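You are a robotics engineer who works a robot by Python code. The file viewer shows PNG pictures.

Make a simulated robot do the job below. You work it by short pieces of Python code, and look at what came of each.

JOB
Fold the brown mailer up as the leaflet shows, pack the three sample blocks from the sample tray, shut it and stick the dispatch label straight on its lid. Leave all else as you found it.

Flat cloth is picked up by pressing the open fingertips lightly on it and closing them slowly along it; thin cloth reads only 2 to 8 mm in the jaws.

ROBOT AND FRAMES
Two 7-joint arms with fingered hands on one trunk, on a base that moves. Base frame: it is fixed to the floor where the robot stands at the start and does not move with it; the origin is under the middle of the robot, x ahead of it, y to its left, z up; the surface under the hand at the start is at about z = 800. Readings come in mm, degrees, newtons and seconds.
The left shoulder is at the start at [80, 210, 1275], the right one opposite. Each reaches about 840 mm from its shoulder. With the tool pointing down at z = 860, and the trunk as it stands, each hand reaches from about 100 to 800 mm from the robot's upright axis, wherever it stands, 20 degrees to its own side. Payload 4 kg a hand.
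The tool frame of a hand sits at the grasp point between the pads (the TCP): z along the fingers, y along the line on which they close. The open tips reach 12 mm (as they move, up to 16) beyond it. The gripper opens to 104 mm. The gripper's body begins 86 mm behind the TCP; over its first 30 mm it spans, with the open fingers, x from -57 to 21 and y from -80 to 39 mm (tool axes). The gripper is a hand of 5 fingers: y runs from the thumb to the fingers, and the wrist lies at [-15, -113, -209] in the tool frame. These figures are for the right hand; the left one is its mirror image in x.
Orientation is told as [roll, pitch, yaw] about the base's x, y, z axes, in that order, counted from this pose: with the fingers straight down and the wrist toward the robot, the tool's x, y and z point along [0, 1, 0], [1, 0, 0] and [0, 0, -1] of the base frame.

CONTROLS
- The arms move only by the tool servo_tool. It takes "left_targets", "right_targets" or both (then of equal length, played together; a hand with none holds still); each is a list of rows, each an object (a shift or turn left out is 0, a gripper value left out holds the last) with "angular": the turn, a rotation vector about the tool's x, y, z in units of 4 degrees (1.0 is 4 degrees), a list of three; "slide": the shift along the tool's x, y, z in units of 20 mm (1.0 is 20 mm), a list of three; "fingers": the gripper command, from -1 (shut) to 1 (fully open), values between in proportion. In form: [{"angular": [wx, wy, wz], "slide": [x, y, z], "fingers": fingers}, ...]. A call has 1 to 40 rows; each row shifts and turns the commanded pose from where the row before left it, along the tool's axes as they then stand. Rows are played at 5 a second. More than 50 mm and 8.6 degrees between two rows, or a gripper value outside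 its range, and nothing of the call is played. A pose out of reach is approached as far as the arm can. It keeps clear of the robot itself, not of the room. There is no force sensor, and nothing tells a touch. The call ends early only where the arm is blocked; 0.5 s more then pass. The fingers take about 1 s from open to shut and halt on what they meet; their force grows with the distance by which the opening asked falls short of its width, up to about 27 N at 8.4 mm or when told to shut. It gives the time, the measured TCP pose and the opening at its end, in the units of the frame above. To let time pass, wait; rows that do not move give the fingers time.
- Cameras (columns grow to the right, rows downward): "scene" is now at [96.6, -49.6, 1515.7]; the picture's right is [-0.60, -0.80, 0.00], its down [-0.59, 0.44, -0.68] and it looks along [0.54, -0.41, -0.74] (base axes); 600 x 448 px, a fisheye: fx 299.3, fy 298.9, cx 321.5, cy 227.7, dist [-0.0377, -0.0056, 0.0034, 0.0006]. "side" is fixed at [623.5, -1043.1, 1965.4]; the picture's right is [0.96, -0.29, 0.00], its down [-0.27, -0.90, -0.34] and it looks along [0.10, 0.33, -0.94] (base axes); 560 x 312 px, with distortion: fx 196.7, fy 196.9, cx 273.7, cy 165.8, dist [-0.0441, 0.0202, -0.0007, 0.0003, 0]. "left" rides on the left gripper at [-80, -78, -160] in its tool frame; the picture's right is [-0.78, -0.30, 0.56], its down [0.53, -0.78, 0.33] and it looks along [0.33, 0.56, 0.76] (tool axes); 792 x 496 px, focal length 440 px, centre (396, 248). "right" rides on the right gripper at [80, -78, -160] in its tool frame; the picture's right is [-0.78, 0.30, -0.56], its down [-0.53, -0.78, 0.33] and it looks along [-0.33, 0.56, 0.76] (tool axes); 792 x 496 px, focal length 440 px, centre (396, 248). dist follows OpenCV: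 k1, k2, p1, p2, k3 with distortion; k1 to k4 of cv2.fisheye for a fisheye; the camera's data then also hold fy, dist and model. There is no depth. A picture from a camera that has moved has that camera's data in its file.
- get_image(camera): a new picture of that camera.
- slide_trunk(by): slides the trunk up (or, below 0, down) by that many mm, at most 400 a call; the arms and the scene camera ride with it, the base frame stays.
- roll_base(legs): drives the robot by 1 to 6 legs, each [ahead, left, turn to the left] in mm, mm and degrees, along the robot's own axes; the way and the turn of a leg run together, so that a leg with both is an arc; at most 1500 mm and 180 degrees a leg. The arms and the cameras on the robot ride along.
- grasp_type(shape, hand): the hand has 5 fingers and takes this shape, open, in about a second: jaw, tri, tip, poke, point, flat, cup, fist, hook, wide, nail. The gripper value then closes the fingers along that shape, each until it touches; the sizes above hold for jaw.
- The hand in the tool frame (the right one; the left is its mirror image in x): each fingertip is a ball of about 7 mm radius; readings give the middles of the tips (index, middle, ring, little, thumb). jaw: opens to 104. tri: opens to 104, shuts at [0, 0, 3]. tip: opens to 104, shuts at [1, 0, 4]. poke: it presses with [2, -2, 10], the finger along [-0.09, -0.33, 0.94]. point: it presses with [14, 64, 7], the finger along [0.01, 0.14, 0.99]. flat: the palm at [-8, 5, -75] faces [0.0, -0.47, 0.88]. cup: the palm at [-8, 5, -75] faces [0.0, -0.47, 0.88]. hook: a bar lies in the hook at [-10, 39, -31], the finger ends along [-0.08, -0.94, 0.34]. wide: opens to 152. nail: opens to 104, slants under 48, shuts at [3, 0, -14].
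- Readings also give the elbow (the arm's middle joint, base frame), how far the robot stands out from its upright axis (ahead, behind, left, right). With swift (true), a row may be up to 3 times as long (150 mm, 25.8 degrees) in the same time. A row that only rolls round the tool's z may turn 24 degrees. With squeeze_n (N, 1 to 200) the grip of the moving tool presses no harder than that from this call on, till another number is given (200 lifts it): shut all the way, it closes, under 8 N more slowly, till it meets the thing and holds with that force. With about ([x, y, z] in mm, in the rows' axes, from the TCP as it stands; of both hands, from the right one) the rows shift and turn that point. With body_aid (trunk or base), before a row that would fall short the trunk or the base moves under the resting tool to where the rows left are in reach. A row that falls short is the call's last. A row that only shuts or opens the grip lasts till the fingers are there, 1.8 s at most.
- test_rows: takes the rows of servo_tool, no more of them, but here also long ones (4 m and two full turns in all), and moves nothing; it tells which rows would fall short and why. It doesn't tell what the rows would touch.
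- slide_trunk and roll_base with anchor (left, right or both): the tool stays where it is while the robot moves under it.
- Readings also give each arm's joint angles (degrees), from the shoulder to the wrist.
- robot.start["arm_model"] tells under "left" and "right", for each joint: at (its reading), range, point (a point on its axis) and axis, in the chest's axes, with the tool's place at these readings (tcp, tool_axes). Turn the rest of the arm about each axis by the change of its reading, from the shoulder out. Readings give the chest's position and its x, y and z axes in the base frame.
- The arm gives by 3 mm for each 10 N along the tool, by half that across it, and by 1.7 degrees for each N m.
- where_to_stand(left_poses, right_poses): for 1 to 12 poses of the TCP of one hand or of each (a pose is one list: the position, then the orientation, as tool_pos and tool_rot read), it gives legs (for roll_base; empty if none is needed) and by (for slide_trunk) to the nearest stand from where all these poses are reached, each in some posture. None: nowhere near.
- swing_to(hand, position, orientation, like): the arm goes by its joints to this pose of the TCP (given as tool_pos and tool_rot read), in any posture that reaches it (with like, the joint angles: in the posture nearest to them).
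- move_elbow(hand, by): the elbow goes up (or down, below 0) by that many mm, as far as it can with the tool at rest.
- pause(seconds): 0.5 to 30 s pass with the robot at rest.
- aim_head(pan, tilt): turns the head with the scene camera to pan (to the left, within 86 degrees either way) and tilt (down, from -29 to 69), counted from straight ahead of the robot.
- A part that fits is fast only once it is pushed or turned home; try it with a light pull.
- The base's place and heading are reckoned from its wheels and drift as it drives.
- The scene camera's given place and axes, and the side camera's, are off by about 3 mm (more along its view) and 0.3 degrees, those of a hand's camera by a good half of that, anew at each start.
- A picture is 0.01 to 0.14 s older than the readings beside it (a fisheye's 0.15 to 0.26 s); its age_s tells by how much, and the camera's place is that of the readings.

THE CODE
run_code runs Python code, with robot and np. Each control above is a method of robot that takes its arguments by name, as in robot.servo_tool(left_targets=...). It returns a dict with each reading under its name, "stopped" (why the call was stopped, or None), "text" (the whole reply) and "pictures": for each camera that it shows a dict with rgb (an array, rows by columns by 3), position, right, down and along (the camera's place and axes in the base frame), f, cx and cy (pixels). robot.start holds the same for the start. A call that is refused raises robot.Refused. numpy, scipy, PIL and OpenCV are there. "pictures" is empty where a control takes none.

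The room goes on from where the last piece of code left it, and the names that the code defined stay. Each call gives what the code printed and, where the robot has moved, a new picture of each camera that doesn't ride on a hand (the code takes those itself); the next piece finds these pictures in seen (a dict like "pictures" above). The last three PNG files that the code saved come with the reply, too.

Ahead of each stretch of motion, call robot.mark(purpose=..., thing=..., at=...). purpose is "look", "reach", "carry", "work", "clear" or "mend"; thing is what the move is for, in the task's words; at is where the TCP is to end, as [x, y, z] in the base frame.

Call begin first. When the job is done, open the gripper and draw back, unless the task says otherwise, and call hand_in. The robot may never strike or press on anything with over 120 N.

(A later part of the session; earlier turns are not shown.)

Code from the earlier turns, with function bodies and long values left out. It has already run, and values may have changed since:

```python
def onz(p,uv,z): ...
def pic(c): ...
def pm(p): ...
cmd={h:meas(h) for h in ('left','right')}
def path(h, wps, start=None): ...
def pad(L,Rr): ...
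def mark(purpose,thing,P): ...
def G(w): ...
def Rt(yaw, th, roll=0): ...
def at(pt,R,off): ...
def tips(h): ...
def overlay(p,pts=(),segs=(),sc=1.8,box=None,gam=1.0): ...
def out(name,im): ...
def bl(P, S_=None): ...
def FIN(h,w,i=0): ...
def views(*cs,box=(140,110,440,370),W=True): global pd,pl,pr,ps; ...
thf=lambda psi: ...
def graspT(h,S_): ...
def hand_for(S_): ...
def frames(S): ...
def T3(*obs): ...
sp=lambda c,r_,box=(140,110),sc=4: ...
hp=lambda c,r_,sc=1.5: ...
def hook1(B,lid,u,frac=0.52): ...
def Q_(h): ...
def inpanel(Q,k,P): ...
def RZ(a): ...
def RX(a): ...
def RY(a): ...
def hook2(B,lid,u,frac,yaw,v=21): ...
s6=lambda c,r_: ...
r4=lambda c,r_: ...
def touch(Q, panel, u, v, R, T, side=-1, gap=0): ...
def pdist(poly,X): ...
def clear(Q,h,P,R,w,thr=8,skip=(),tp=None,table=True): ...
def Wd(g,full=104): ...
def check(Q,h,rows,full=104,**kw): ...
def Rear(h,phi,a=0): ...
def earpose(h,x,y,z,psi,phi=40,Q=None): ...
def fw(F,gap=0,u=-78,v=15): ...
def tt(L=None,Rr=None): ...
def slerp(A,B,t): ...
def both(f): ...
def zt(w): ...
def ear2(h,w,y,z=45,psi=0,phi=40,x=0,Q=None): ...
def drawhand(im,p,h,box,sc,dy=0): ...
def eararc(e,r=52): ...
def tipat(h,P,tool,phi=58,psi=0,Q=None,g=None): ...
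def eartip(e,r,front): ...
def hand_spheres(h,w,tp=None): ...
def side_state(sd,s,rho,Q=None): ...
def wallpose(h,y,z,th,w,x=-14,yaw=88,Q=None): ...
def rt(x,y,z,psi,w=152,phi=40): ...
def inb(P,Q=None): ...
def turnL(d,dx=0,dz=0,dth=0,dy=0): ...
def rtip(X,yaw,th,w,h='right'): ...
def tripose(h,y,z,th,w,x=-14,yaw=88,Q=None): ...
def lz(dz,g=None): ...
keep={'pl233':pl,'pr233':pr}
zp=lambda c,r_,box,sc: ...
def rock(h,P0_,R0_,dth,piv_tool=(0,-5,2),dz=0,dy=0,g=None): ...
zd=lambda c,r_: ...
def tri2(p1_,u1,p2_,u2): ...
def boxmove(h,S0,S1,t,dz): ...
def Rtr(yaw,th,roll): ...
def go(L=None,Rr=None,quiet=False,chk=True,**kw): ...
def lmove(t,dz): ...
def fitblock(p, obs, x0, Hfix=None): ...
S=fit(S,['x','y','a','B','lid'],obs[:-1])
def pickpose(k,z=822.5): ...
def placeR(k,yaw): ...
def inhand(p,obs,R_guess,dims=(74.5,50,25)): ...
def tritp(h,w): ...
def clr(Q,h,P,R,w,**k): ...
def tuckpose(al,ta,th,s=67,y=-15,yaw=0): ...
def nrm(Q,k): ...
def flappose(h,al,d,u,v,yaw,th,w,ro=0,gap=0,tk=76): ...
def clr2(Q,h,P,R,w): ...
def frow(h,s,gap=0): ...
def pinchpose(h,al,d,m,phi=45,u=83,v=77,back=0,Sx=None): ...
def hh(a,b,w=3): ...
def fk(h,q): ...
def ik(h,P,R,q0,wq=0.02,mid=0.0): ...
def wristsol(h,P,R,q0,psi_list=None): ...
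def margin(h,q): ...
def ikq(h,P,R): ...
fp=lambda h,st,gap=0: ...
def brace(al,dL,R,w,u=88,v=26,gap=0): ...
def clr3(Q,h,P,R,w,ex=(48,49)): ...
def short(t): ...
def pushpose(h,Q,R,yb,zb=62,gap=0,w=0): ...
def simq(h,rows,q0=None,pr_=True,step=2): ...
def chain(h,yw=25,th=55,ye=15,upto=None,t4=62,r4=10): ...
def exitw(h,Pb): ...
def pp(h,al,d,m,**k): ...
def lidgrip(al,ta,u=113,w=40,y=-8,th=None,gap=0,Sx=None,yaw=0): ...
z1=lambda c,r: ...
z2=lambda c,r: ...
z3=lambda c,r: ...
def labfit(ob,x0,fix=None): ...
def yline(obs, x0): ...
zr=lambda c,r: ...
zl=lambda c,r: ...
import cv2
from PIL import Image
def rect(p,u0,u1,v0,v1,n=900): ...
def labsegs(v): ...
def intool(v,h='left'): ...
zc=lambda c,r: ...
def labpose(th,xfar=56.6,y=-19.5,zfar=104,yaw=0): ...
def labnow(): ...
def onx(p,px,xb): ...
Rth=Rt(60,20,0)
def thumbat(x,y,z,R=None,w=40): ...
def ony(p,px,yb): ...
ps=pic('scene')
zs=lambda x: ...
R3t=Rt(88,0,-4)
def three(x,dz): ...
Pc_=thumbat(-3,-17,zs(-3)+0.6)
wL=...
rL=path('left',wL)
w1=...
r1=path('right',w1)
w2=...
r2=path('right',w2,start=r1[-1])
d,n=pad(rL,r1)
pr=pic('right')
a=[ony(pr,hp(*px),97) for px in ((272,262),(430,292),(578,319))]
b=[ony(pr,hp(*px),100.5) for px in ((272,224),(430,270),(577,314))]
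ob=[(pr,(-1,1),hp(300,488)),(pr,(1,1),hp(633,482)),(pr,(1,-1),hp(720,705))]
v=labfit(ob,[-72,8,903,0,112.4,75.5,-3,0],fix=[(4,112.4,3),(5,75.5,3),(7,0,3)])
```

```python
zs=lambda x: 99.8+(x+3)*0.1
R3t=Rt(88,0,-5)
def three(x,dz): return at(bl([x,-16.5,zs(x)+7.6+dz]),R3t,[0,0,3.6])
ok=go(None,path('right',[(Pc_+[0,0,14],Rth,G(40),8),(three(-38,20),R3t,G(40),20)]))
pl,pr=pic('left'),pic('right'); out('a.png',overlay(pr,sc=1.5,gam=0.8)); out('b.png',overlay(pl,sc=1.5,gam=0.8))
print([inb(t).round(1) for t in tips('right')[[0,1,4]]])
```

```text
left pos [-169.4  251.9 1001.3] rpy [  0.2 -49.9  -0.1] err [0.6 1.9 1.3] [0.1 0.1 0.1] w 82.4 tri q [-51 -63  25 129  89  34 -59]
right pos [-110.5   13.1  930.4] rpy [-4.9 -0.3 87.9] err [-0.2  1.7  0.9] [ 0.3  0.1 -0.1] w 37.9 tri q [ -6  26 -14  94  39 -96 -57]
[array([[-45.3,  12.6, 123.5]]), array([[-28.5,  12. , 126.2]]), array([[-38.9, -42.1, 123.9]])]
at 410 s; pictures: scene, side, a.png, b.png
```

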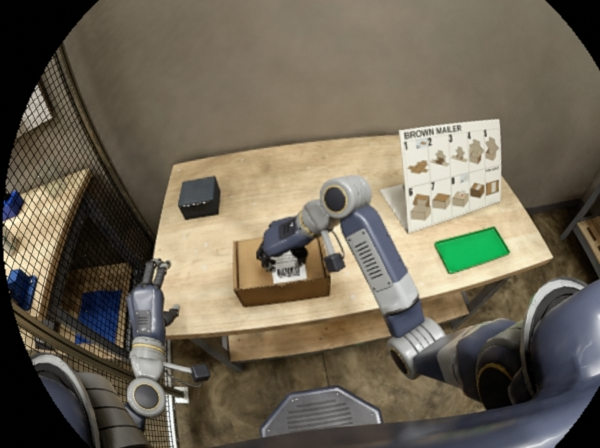

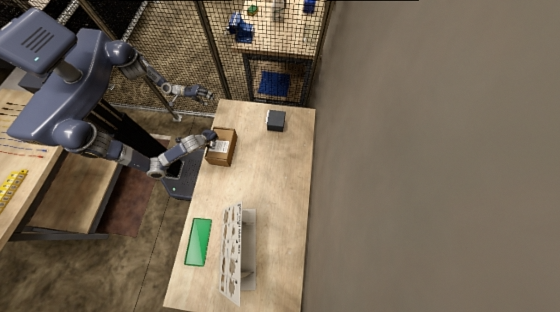

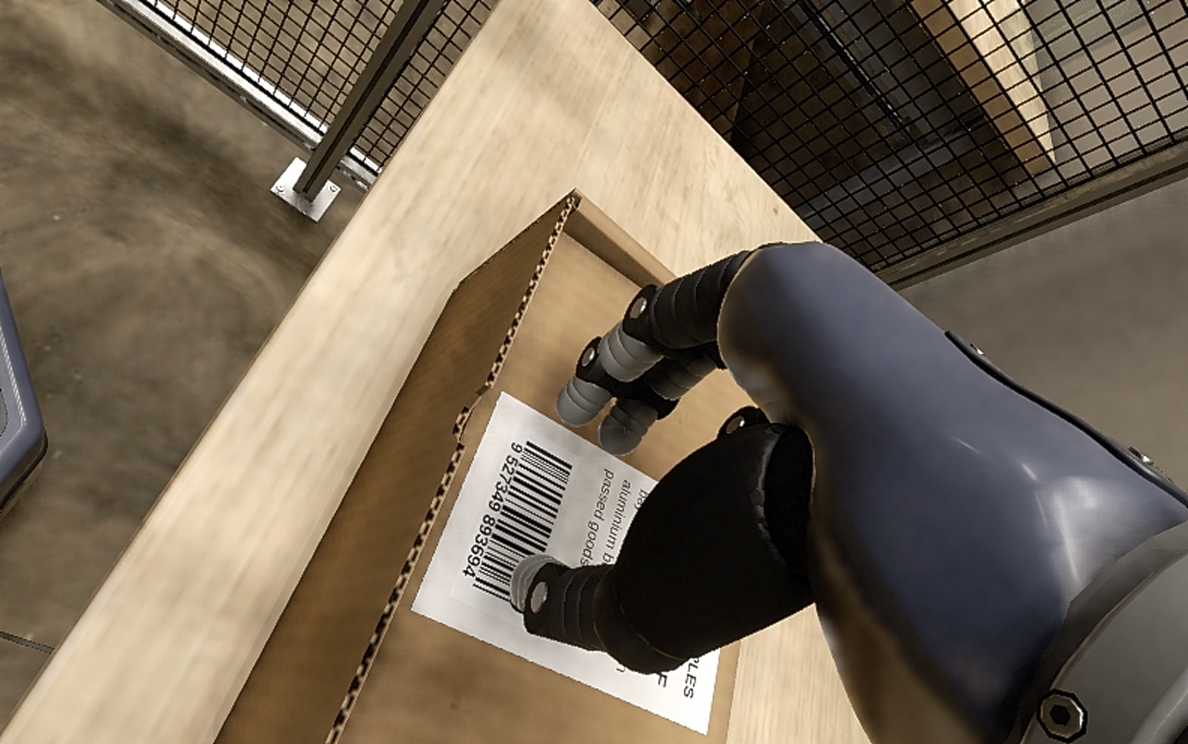

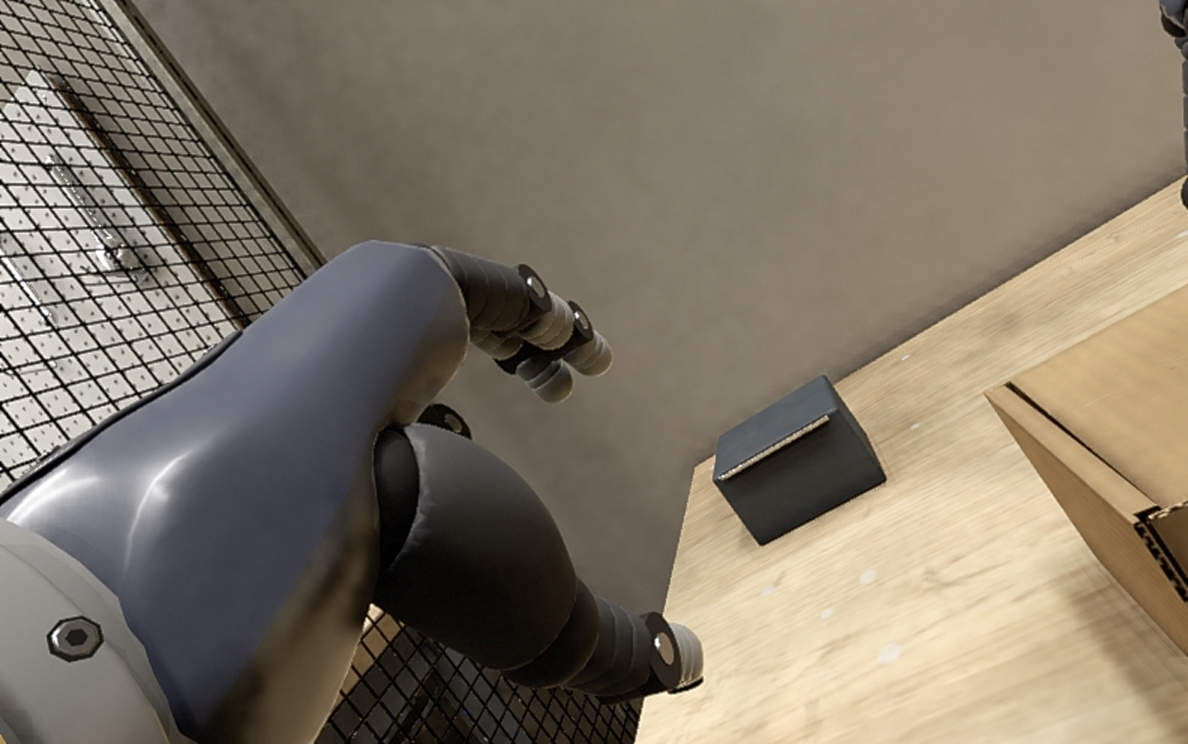

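```python
print(ony(pr,hp(566,232),97),ony(pr,hp(579,207),100.5))
def thr(x,dz): return three(x,dz)+[0,-1.5,-0.5]
mark('work','dispatch label',thr(-40,0))
ok=go(None,path('right',[(thr(-40,3),R3t,G(40),9),(thr(-40,-4),R3t,G(40),2.5),(thr(-40,-4),R3t,G(40),2,2)]))
print([inb(t).round(1) for t in tips('right')[[0,1,4]]])
pr=pic('right'); out('a.png',overlay(pr,sc=1.5,gam=0.8))
mark('work','dispatch label',thr(33,0))
ok=ok and go(None,path('right',[(thr(-38,11),R3t,G(40),8),(thr(31,11),R3t,G(40),25),(thr(33,2),R3t,G(40),5),(thr(33,-4),R3t,G(40),2.5),(thr(33,-4),R3t,G(40),2,2)]))
print([inb(t).round(1) for t in tips('right')[[0,1,4]]])
pr=pic('right'); out('b.png',overlay(pr,sc=1.5,gam=0.8))
```

```text
[-62.1  97.   93.6] [-65.8 100.5 105.2]
left pos [-169.7  251.7 1001.3] rpy [  0.2 -49.9  -0.1] err [0.3 1.7 1.3] [0.1 0.1 0.1] w 82.4 tri q [-51 -62  25 129  89  34 -60]
right pos [-112.2   10.2  907.3] rpy [-5.2 -0.6 87.9] err [0.  0.3 2.5] [ 0.6 -0.2 -0.1] w 41.4 tri q [ -6  23 -14  93  38 -93 -60]
[array([[-48.2,   9.9, 100.8]]), array([[-30.2,   9. , 103.3]]), array([[-41.1, -46.4, 102.4]])]
left pos [-169.7  251.8 1001.4] rpy [  0.2 -49.9  -0.1] err [0.3 1.8 1.4] [0.1 0.1 0.1] w 82.4 tri q [-51 -63  25 129  89  34 -59]
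right pos [-38.8  12.6 914.7] rpy [-5.1 -0.5 87.9] err [0.4 3.  2.6] [ 0.5 -0.1 -0.1] w 41.2 tri q [ -6  36 -12  76  40 -91 -64]
[array([[ 25.2,  12.6, 108.1]]), array([[ 43.1,  11.7, 110.6]]), array([[ 32. , -43.2, 110.9]])]
at 415 s; pictures: scene, side, a.png, b.png
```

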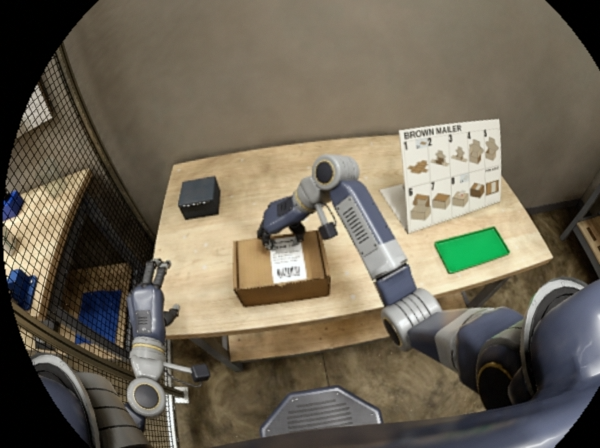

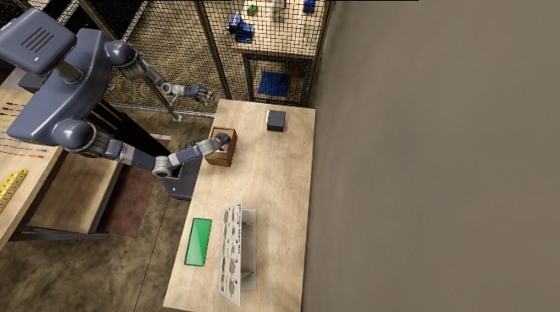

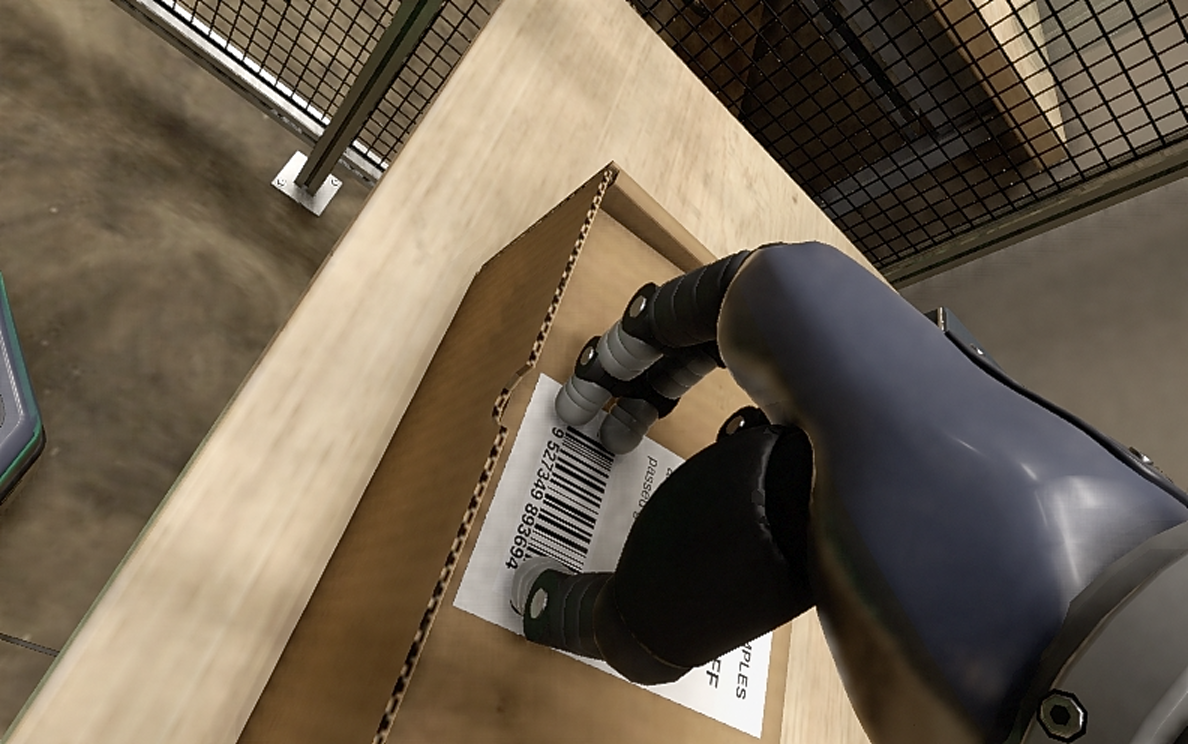

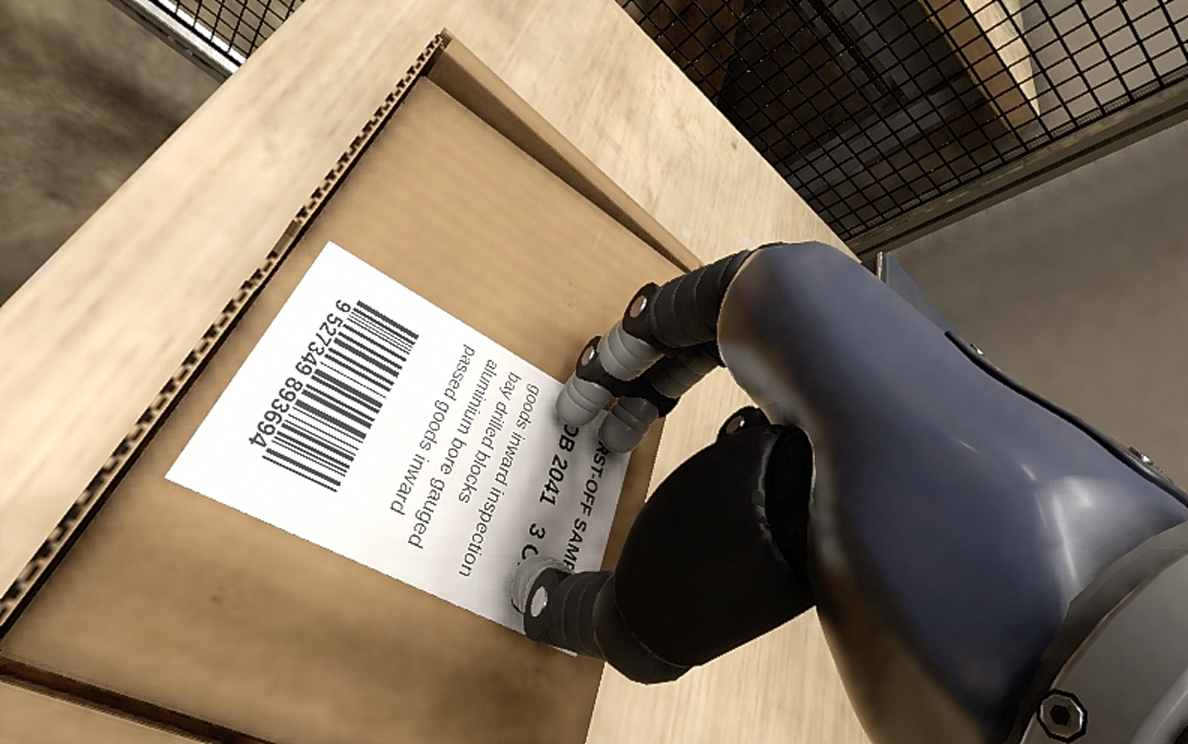

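```python
Pe=np.array([-105,-135,1005.]); Re=Rt(62,12,0)
mark('clear','mailer',Pe)
ok=go(None,path('right',[(thr(33,16),R3t,G(42),10),(thr(20,50)+[0,-30,0],Rt(80,4,-3),G(60),25),(Pe,Re,G(85),35)]))
pl,pr,ps,pd=pic('left'),pic('right'),pic('scene'),pic('side')
out('a.png',overlay(pr,sc=1.5,gam=0.8)); out('b.png',overlay(ps,sc=3,box=(130,100,570,370))); out('c.png',overlay(pd,sc=6,box=(150,90,330,312)))
```

```text
left pos [-169.8  248.6 1002.2] rpy [  0.2 -49.9  -0.2] err [ 0.2 -1.4  2.2] [ 0.1  0.1 -0. ] w 82.4 tri q [-51 -63  25 129  89  34 -60]
right pos [-105.5 -135.1 1003.8] rpy [ -0.1 -12.3  62. ] err [-0.5 -0.1 -1.2] [ 0.2 -0.2 -0. ] w 85.2 tri q [  11   23    3  109   49 -108  -49]
at 417 s; pictures: scene, side, a.png, b.png, c.png
```

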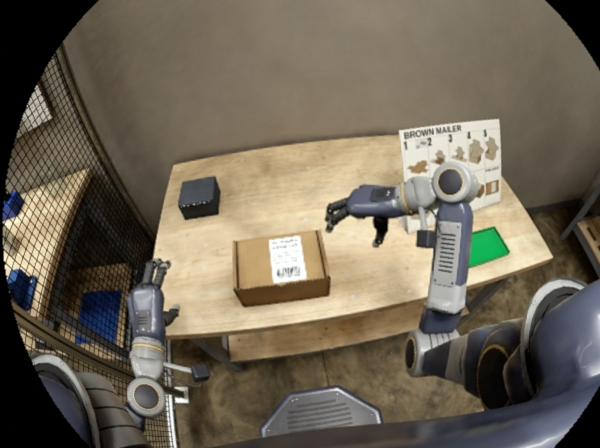

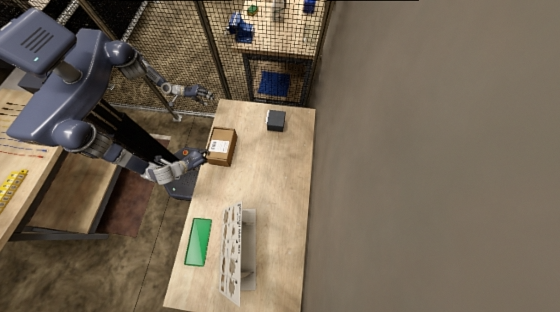

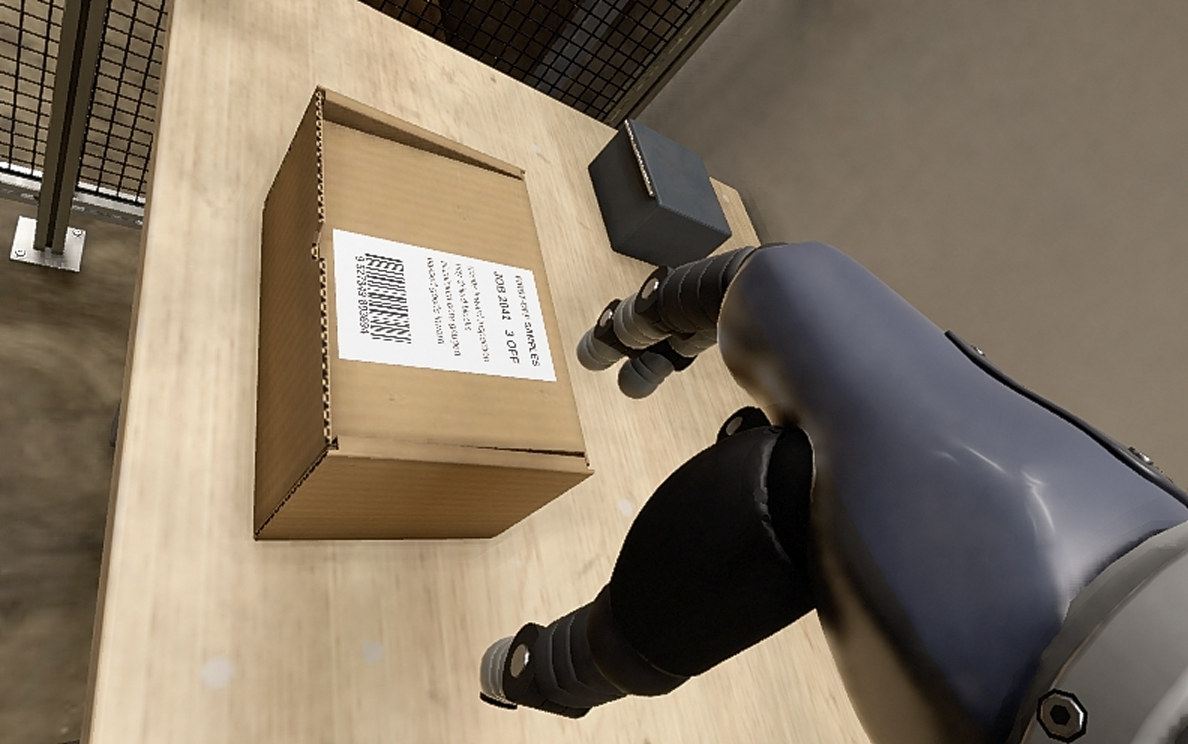

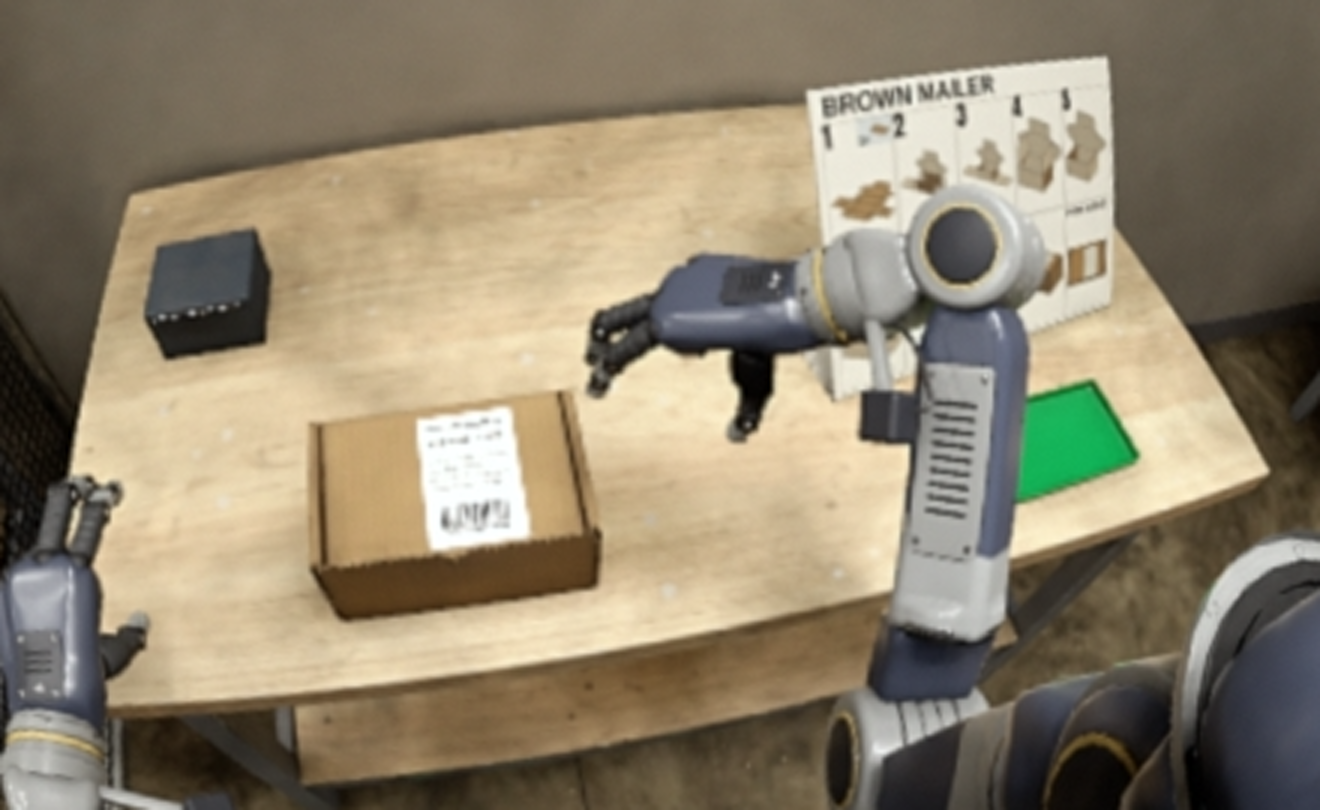

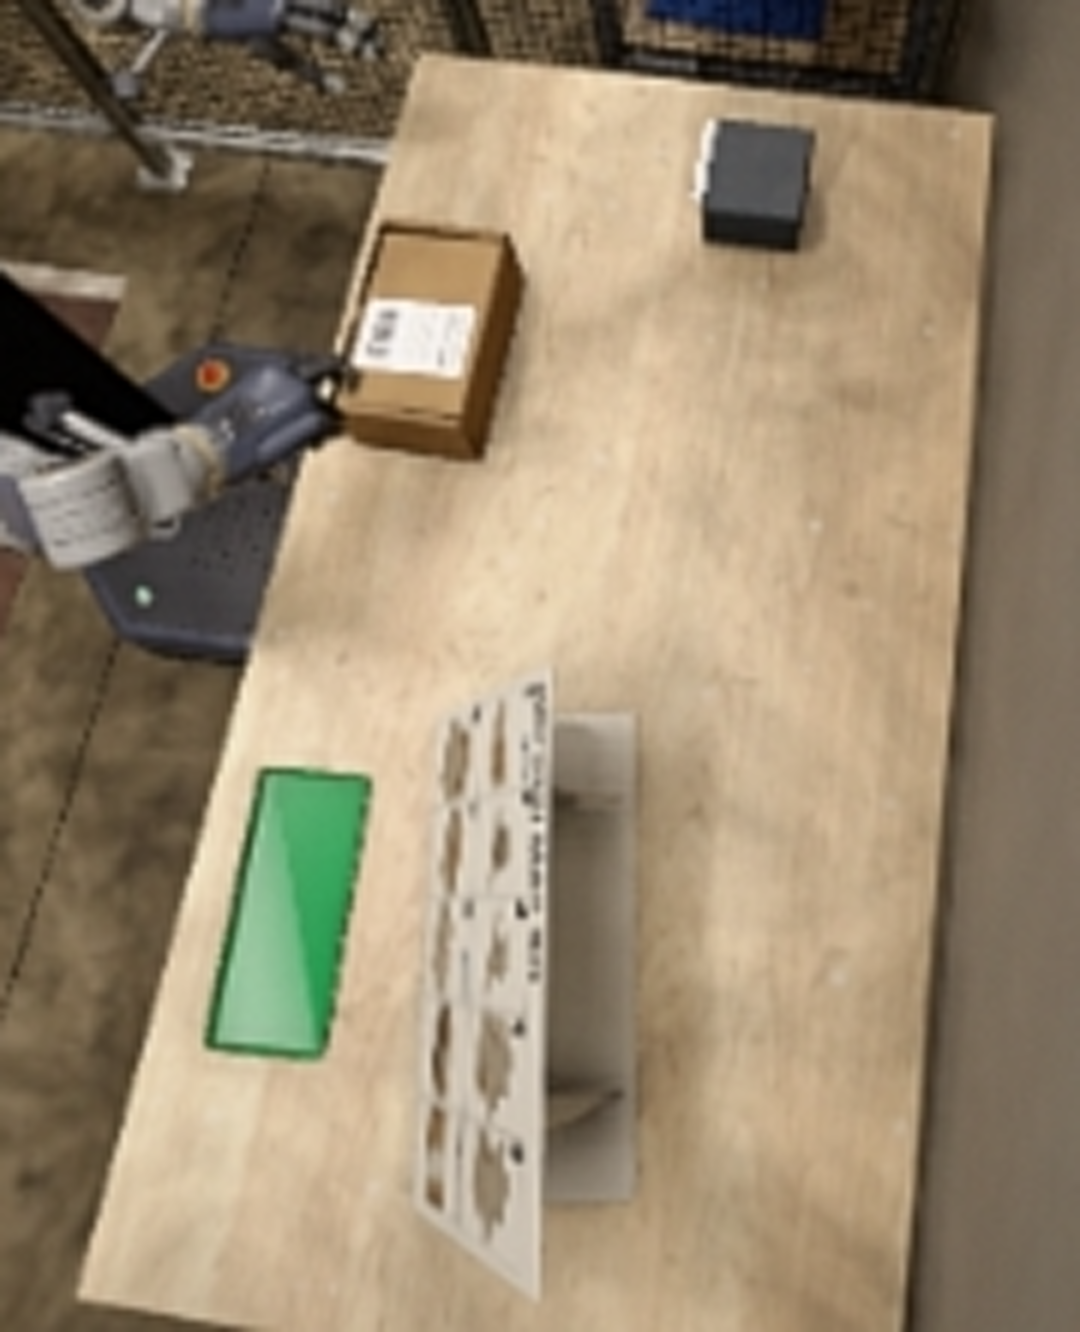

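```python
ob=[(pr,(-1,1),hp(333,229)),(pr,(1,1),hp(532,270)),(pr,(1,-1),hp(557,381)),(pr,(-1,-1),hp(339,358))]
v=labfit(ob,[-72,8,903,0,112.4,75.5,-5,0],fix=[(4,112.4,3),(5,75.5,3),(7,0,1)])
print([inb(s_[0]).round(1) for s_ in labsegs(v)])
W_=[inb(onz(pm(pr),hp(*px),802+105.5))[0].round(1) for px in ((319,87),(525,172),(593,471),(329,455))]; print('box top corners',W_,np.mean(W_,0))
a=[ony(pr,hp(*px),97) for px in ((325,120),(520,180))]; b=[ony(pr,hp(*px),100.5) for px in ((326,97),(520,177))]; print(a,b)
s0=robot.start['pictures']['side']['rgb']; s1=pd['rgb']
cr=lambda im: cv2.resize(im[90:312,150:330],None,fx=4,fy=4,interpolation=cv2.INTER_CUBIC)
Image.fromarray(np.hstack([cr(s0),cr(s1),cr(np.abs(s0.astype(int)-s1).clip(0,127).astype(np.uint8)*2)])).save('a.png')
out('b.png',overlay(pr,sc=4,box=(150,40,420,380),gam=0.7))
```

```text
c [-76.    9.  902.5] yaw 0.2 L 112.4 W 75.5 pitch -5.9 roll -0.2 res [ 0.  -0.2  0.1  0.1 -0.1 -0.2 -0.   0.2  0.  -0.  -0.2]
[array([[-59.7, -56.9,  94.8]]), array([[ 52.1, -56.1, 106.4]]), array([[ 51.6,  19.4, 106.2]]), array([[-60.2,  18.5,  94.6]])]
box top corners [array([-69.4, 106.8, 105.5]), array([ 64. , 106.9, 105.5]), array([  64.2, -107.1,  105.5]), array([ -68.9, -109. ,  105.5])] [ -2.525  -0.6   105.5  ]
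[array([-62.4,  97. ,  94. ]), array([ 58.3,  97. , 105.3])] [array([-65.9, 100.5, 105.8]), array([ 59.2, 100.5, 105. ])]
at 417 s; pictures: b.png
```

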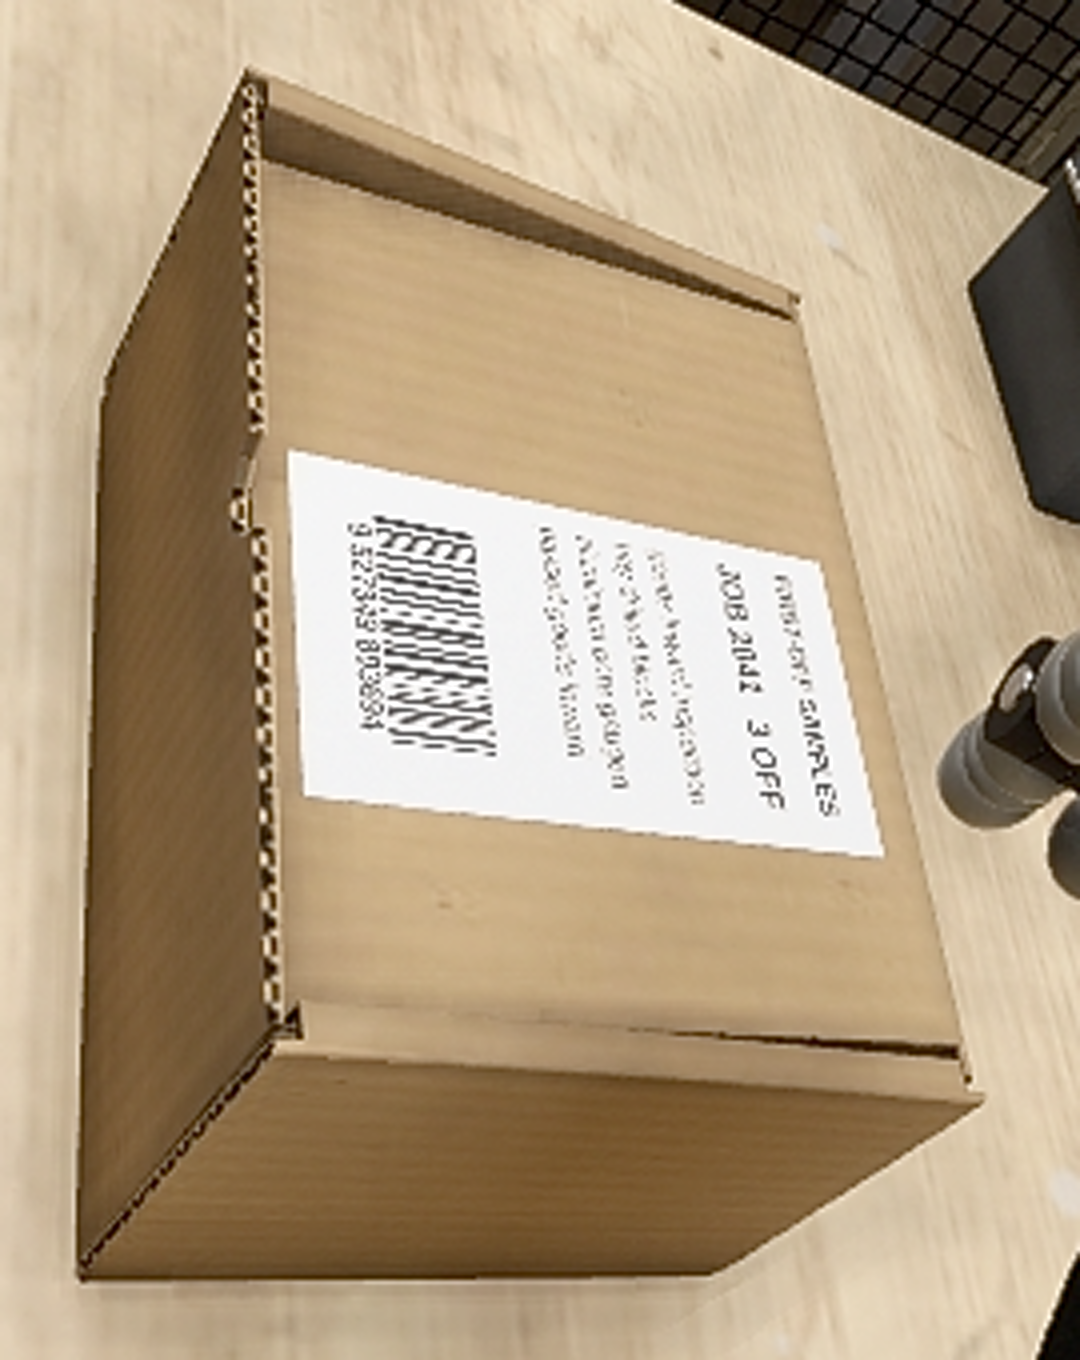

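Request:
hand_in()

```text
Handed in.
```

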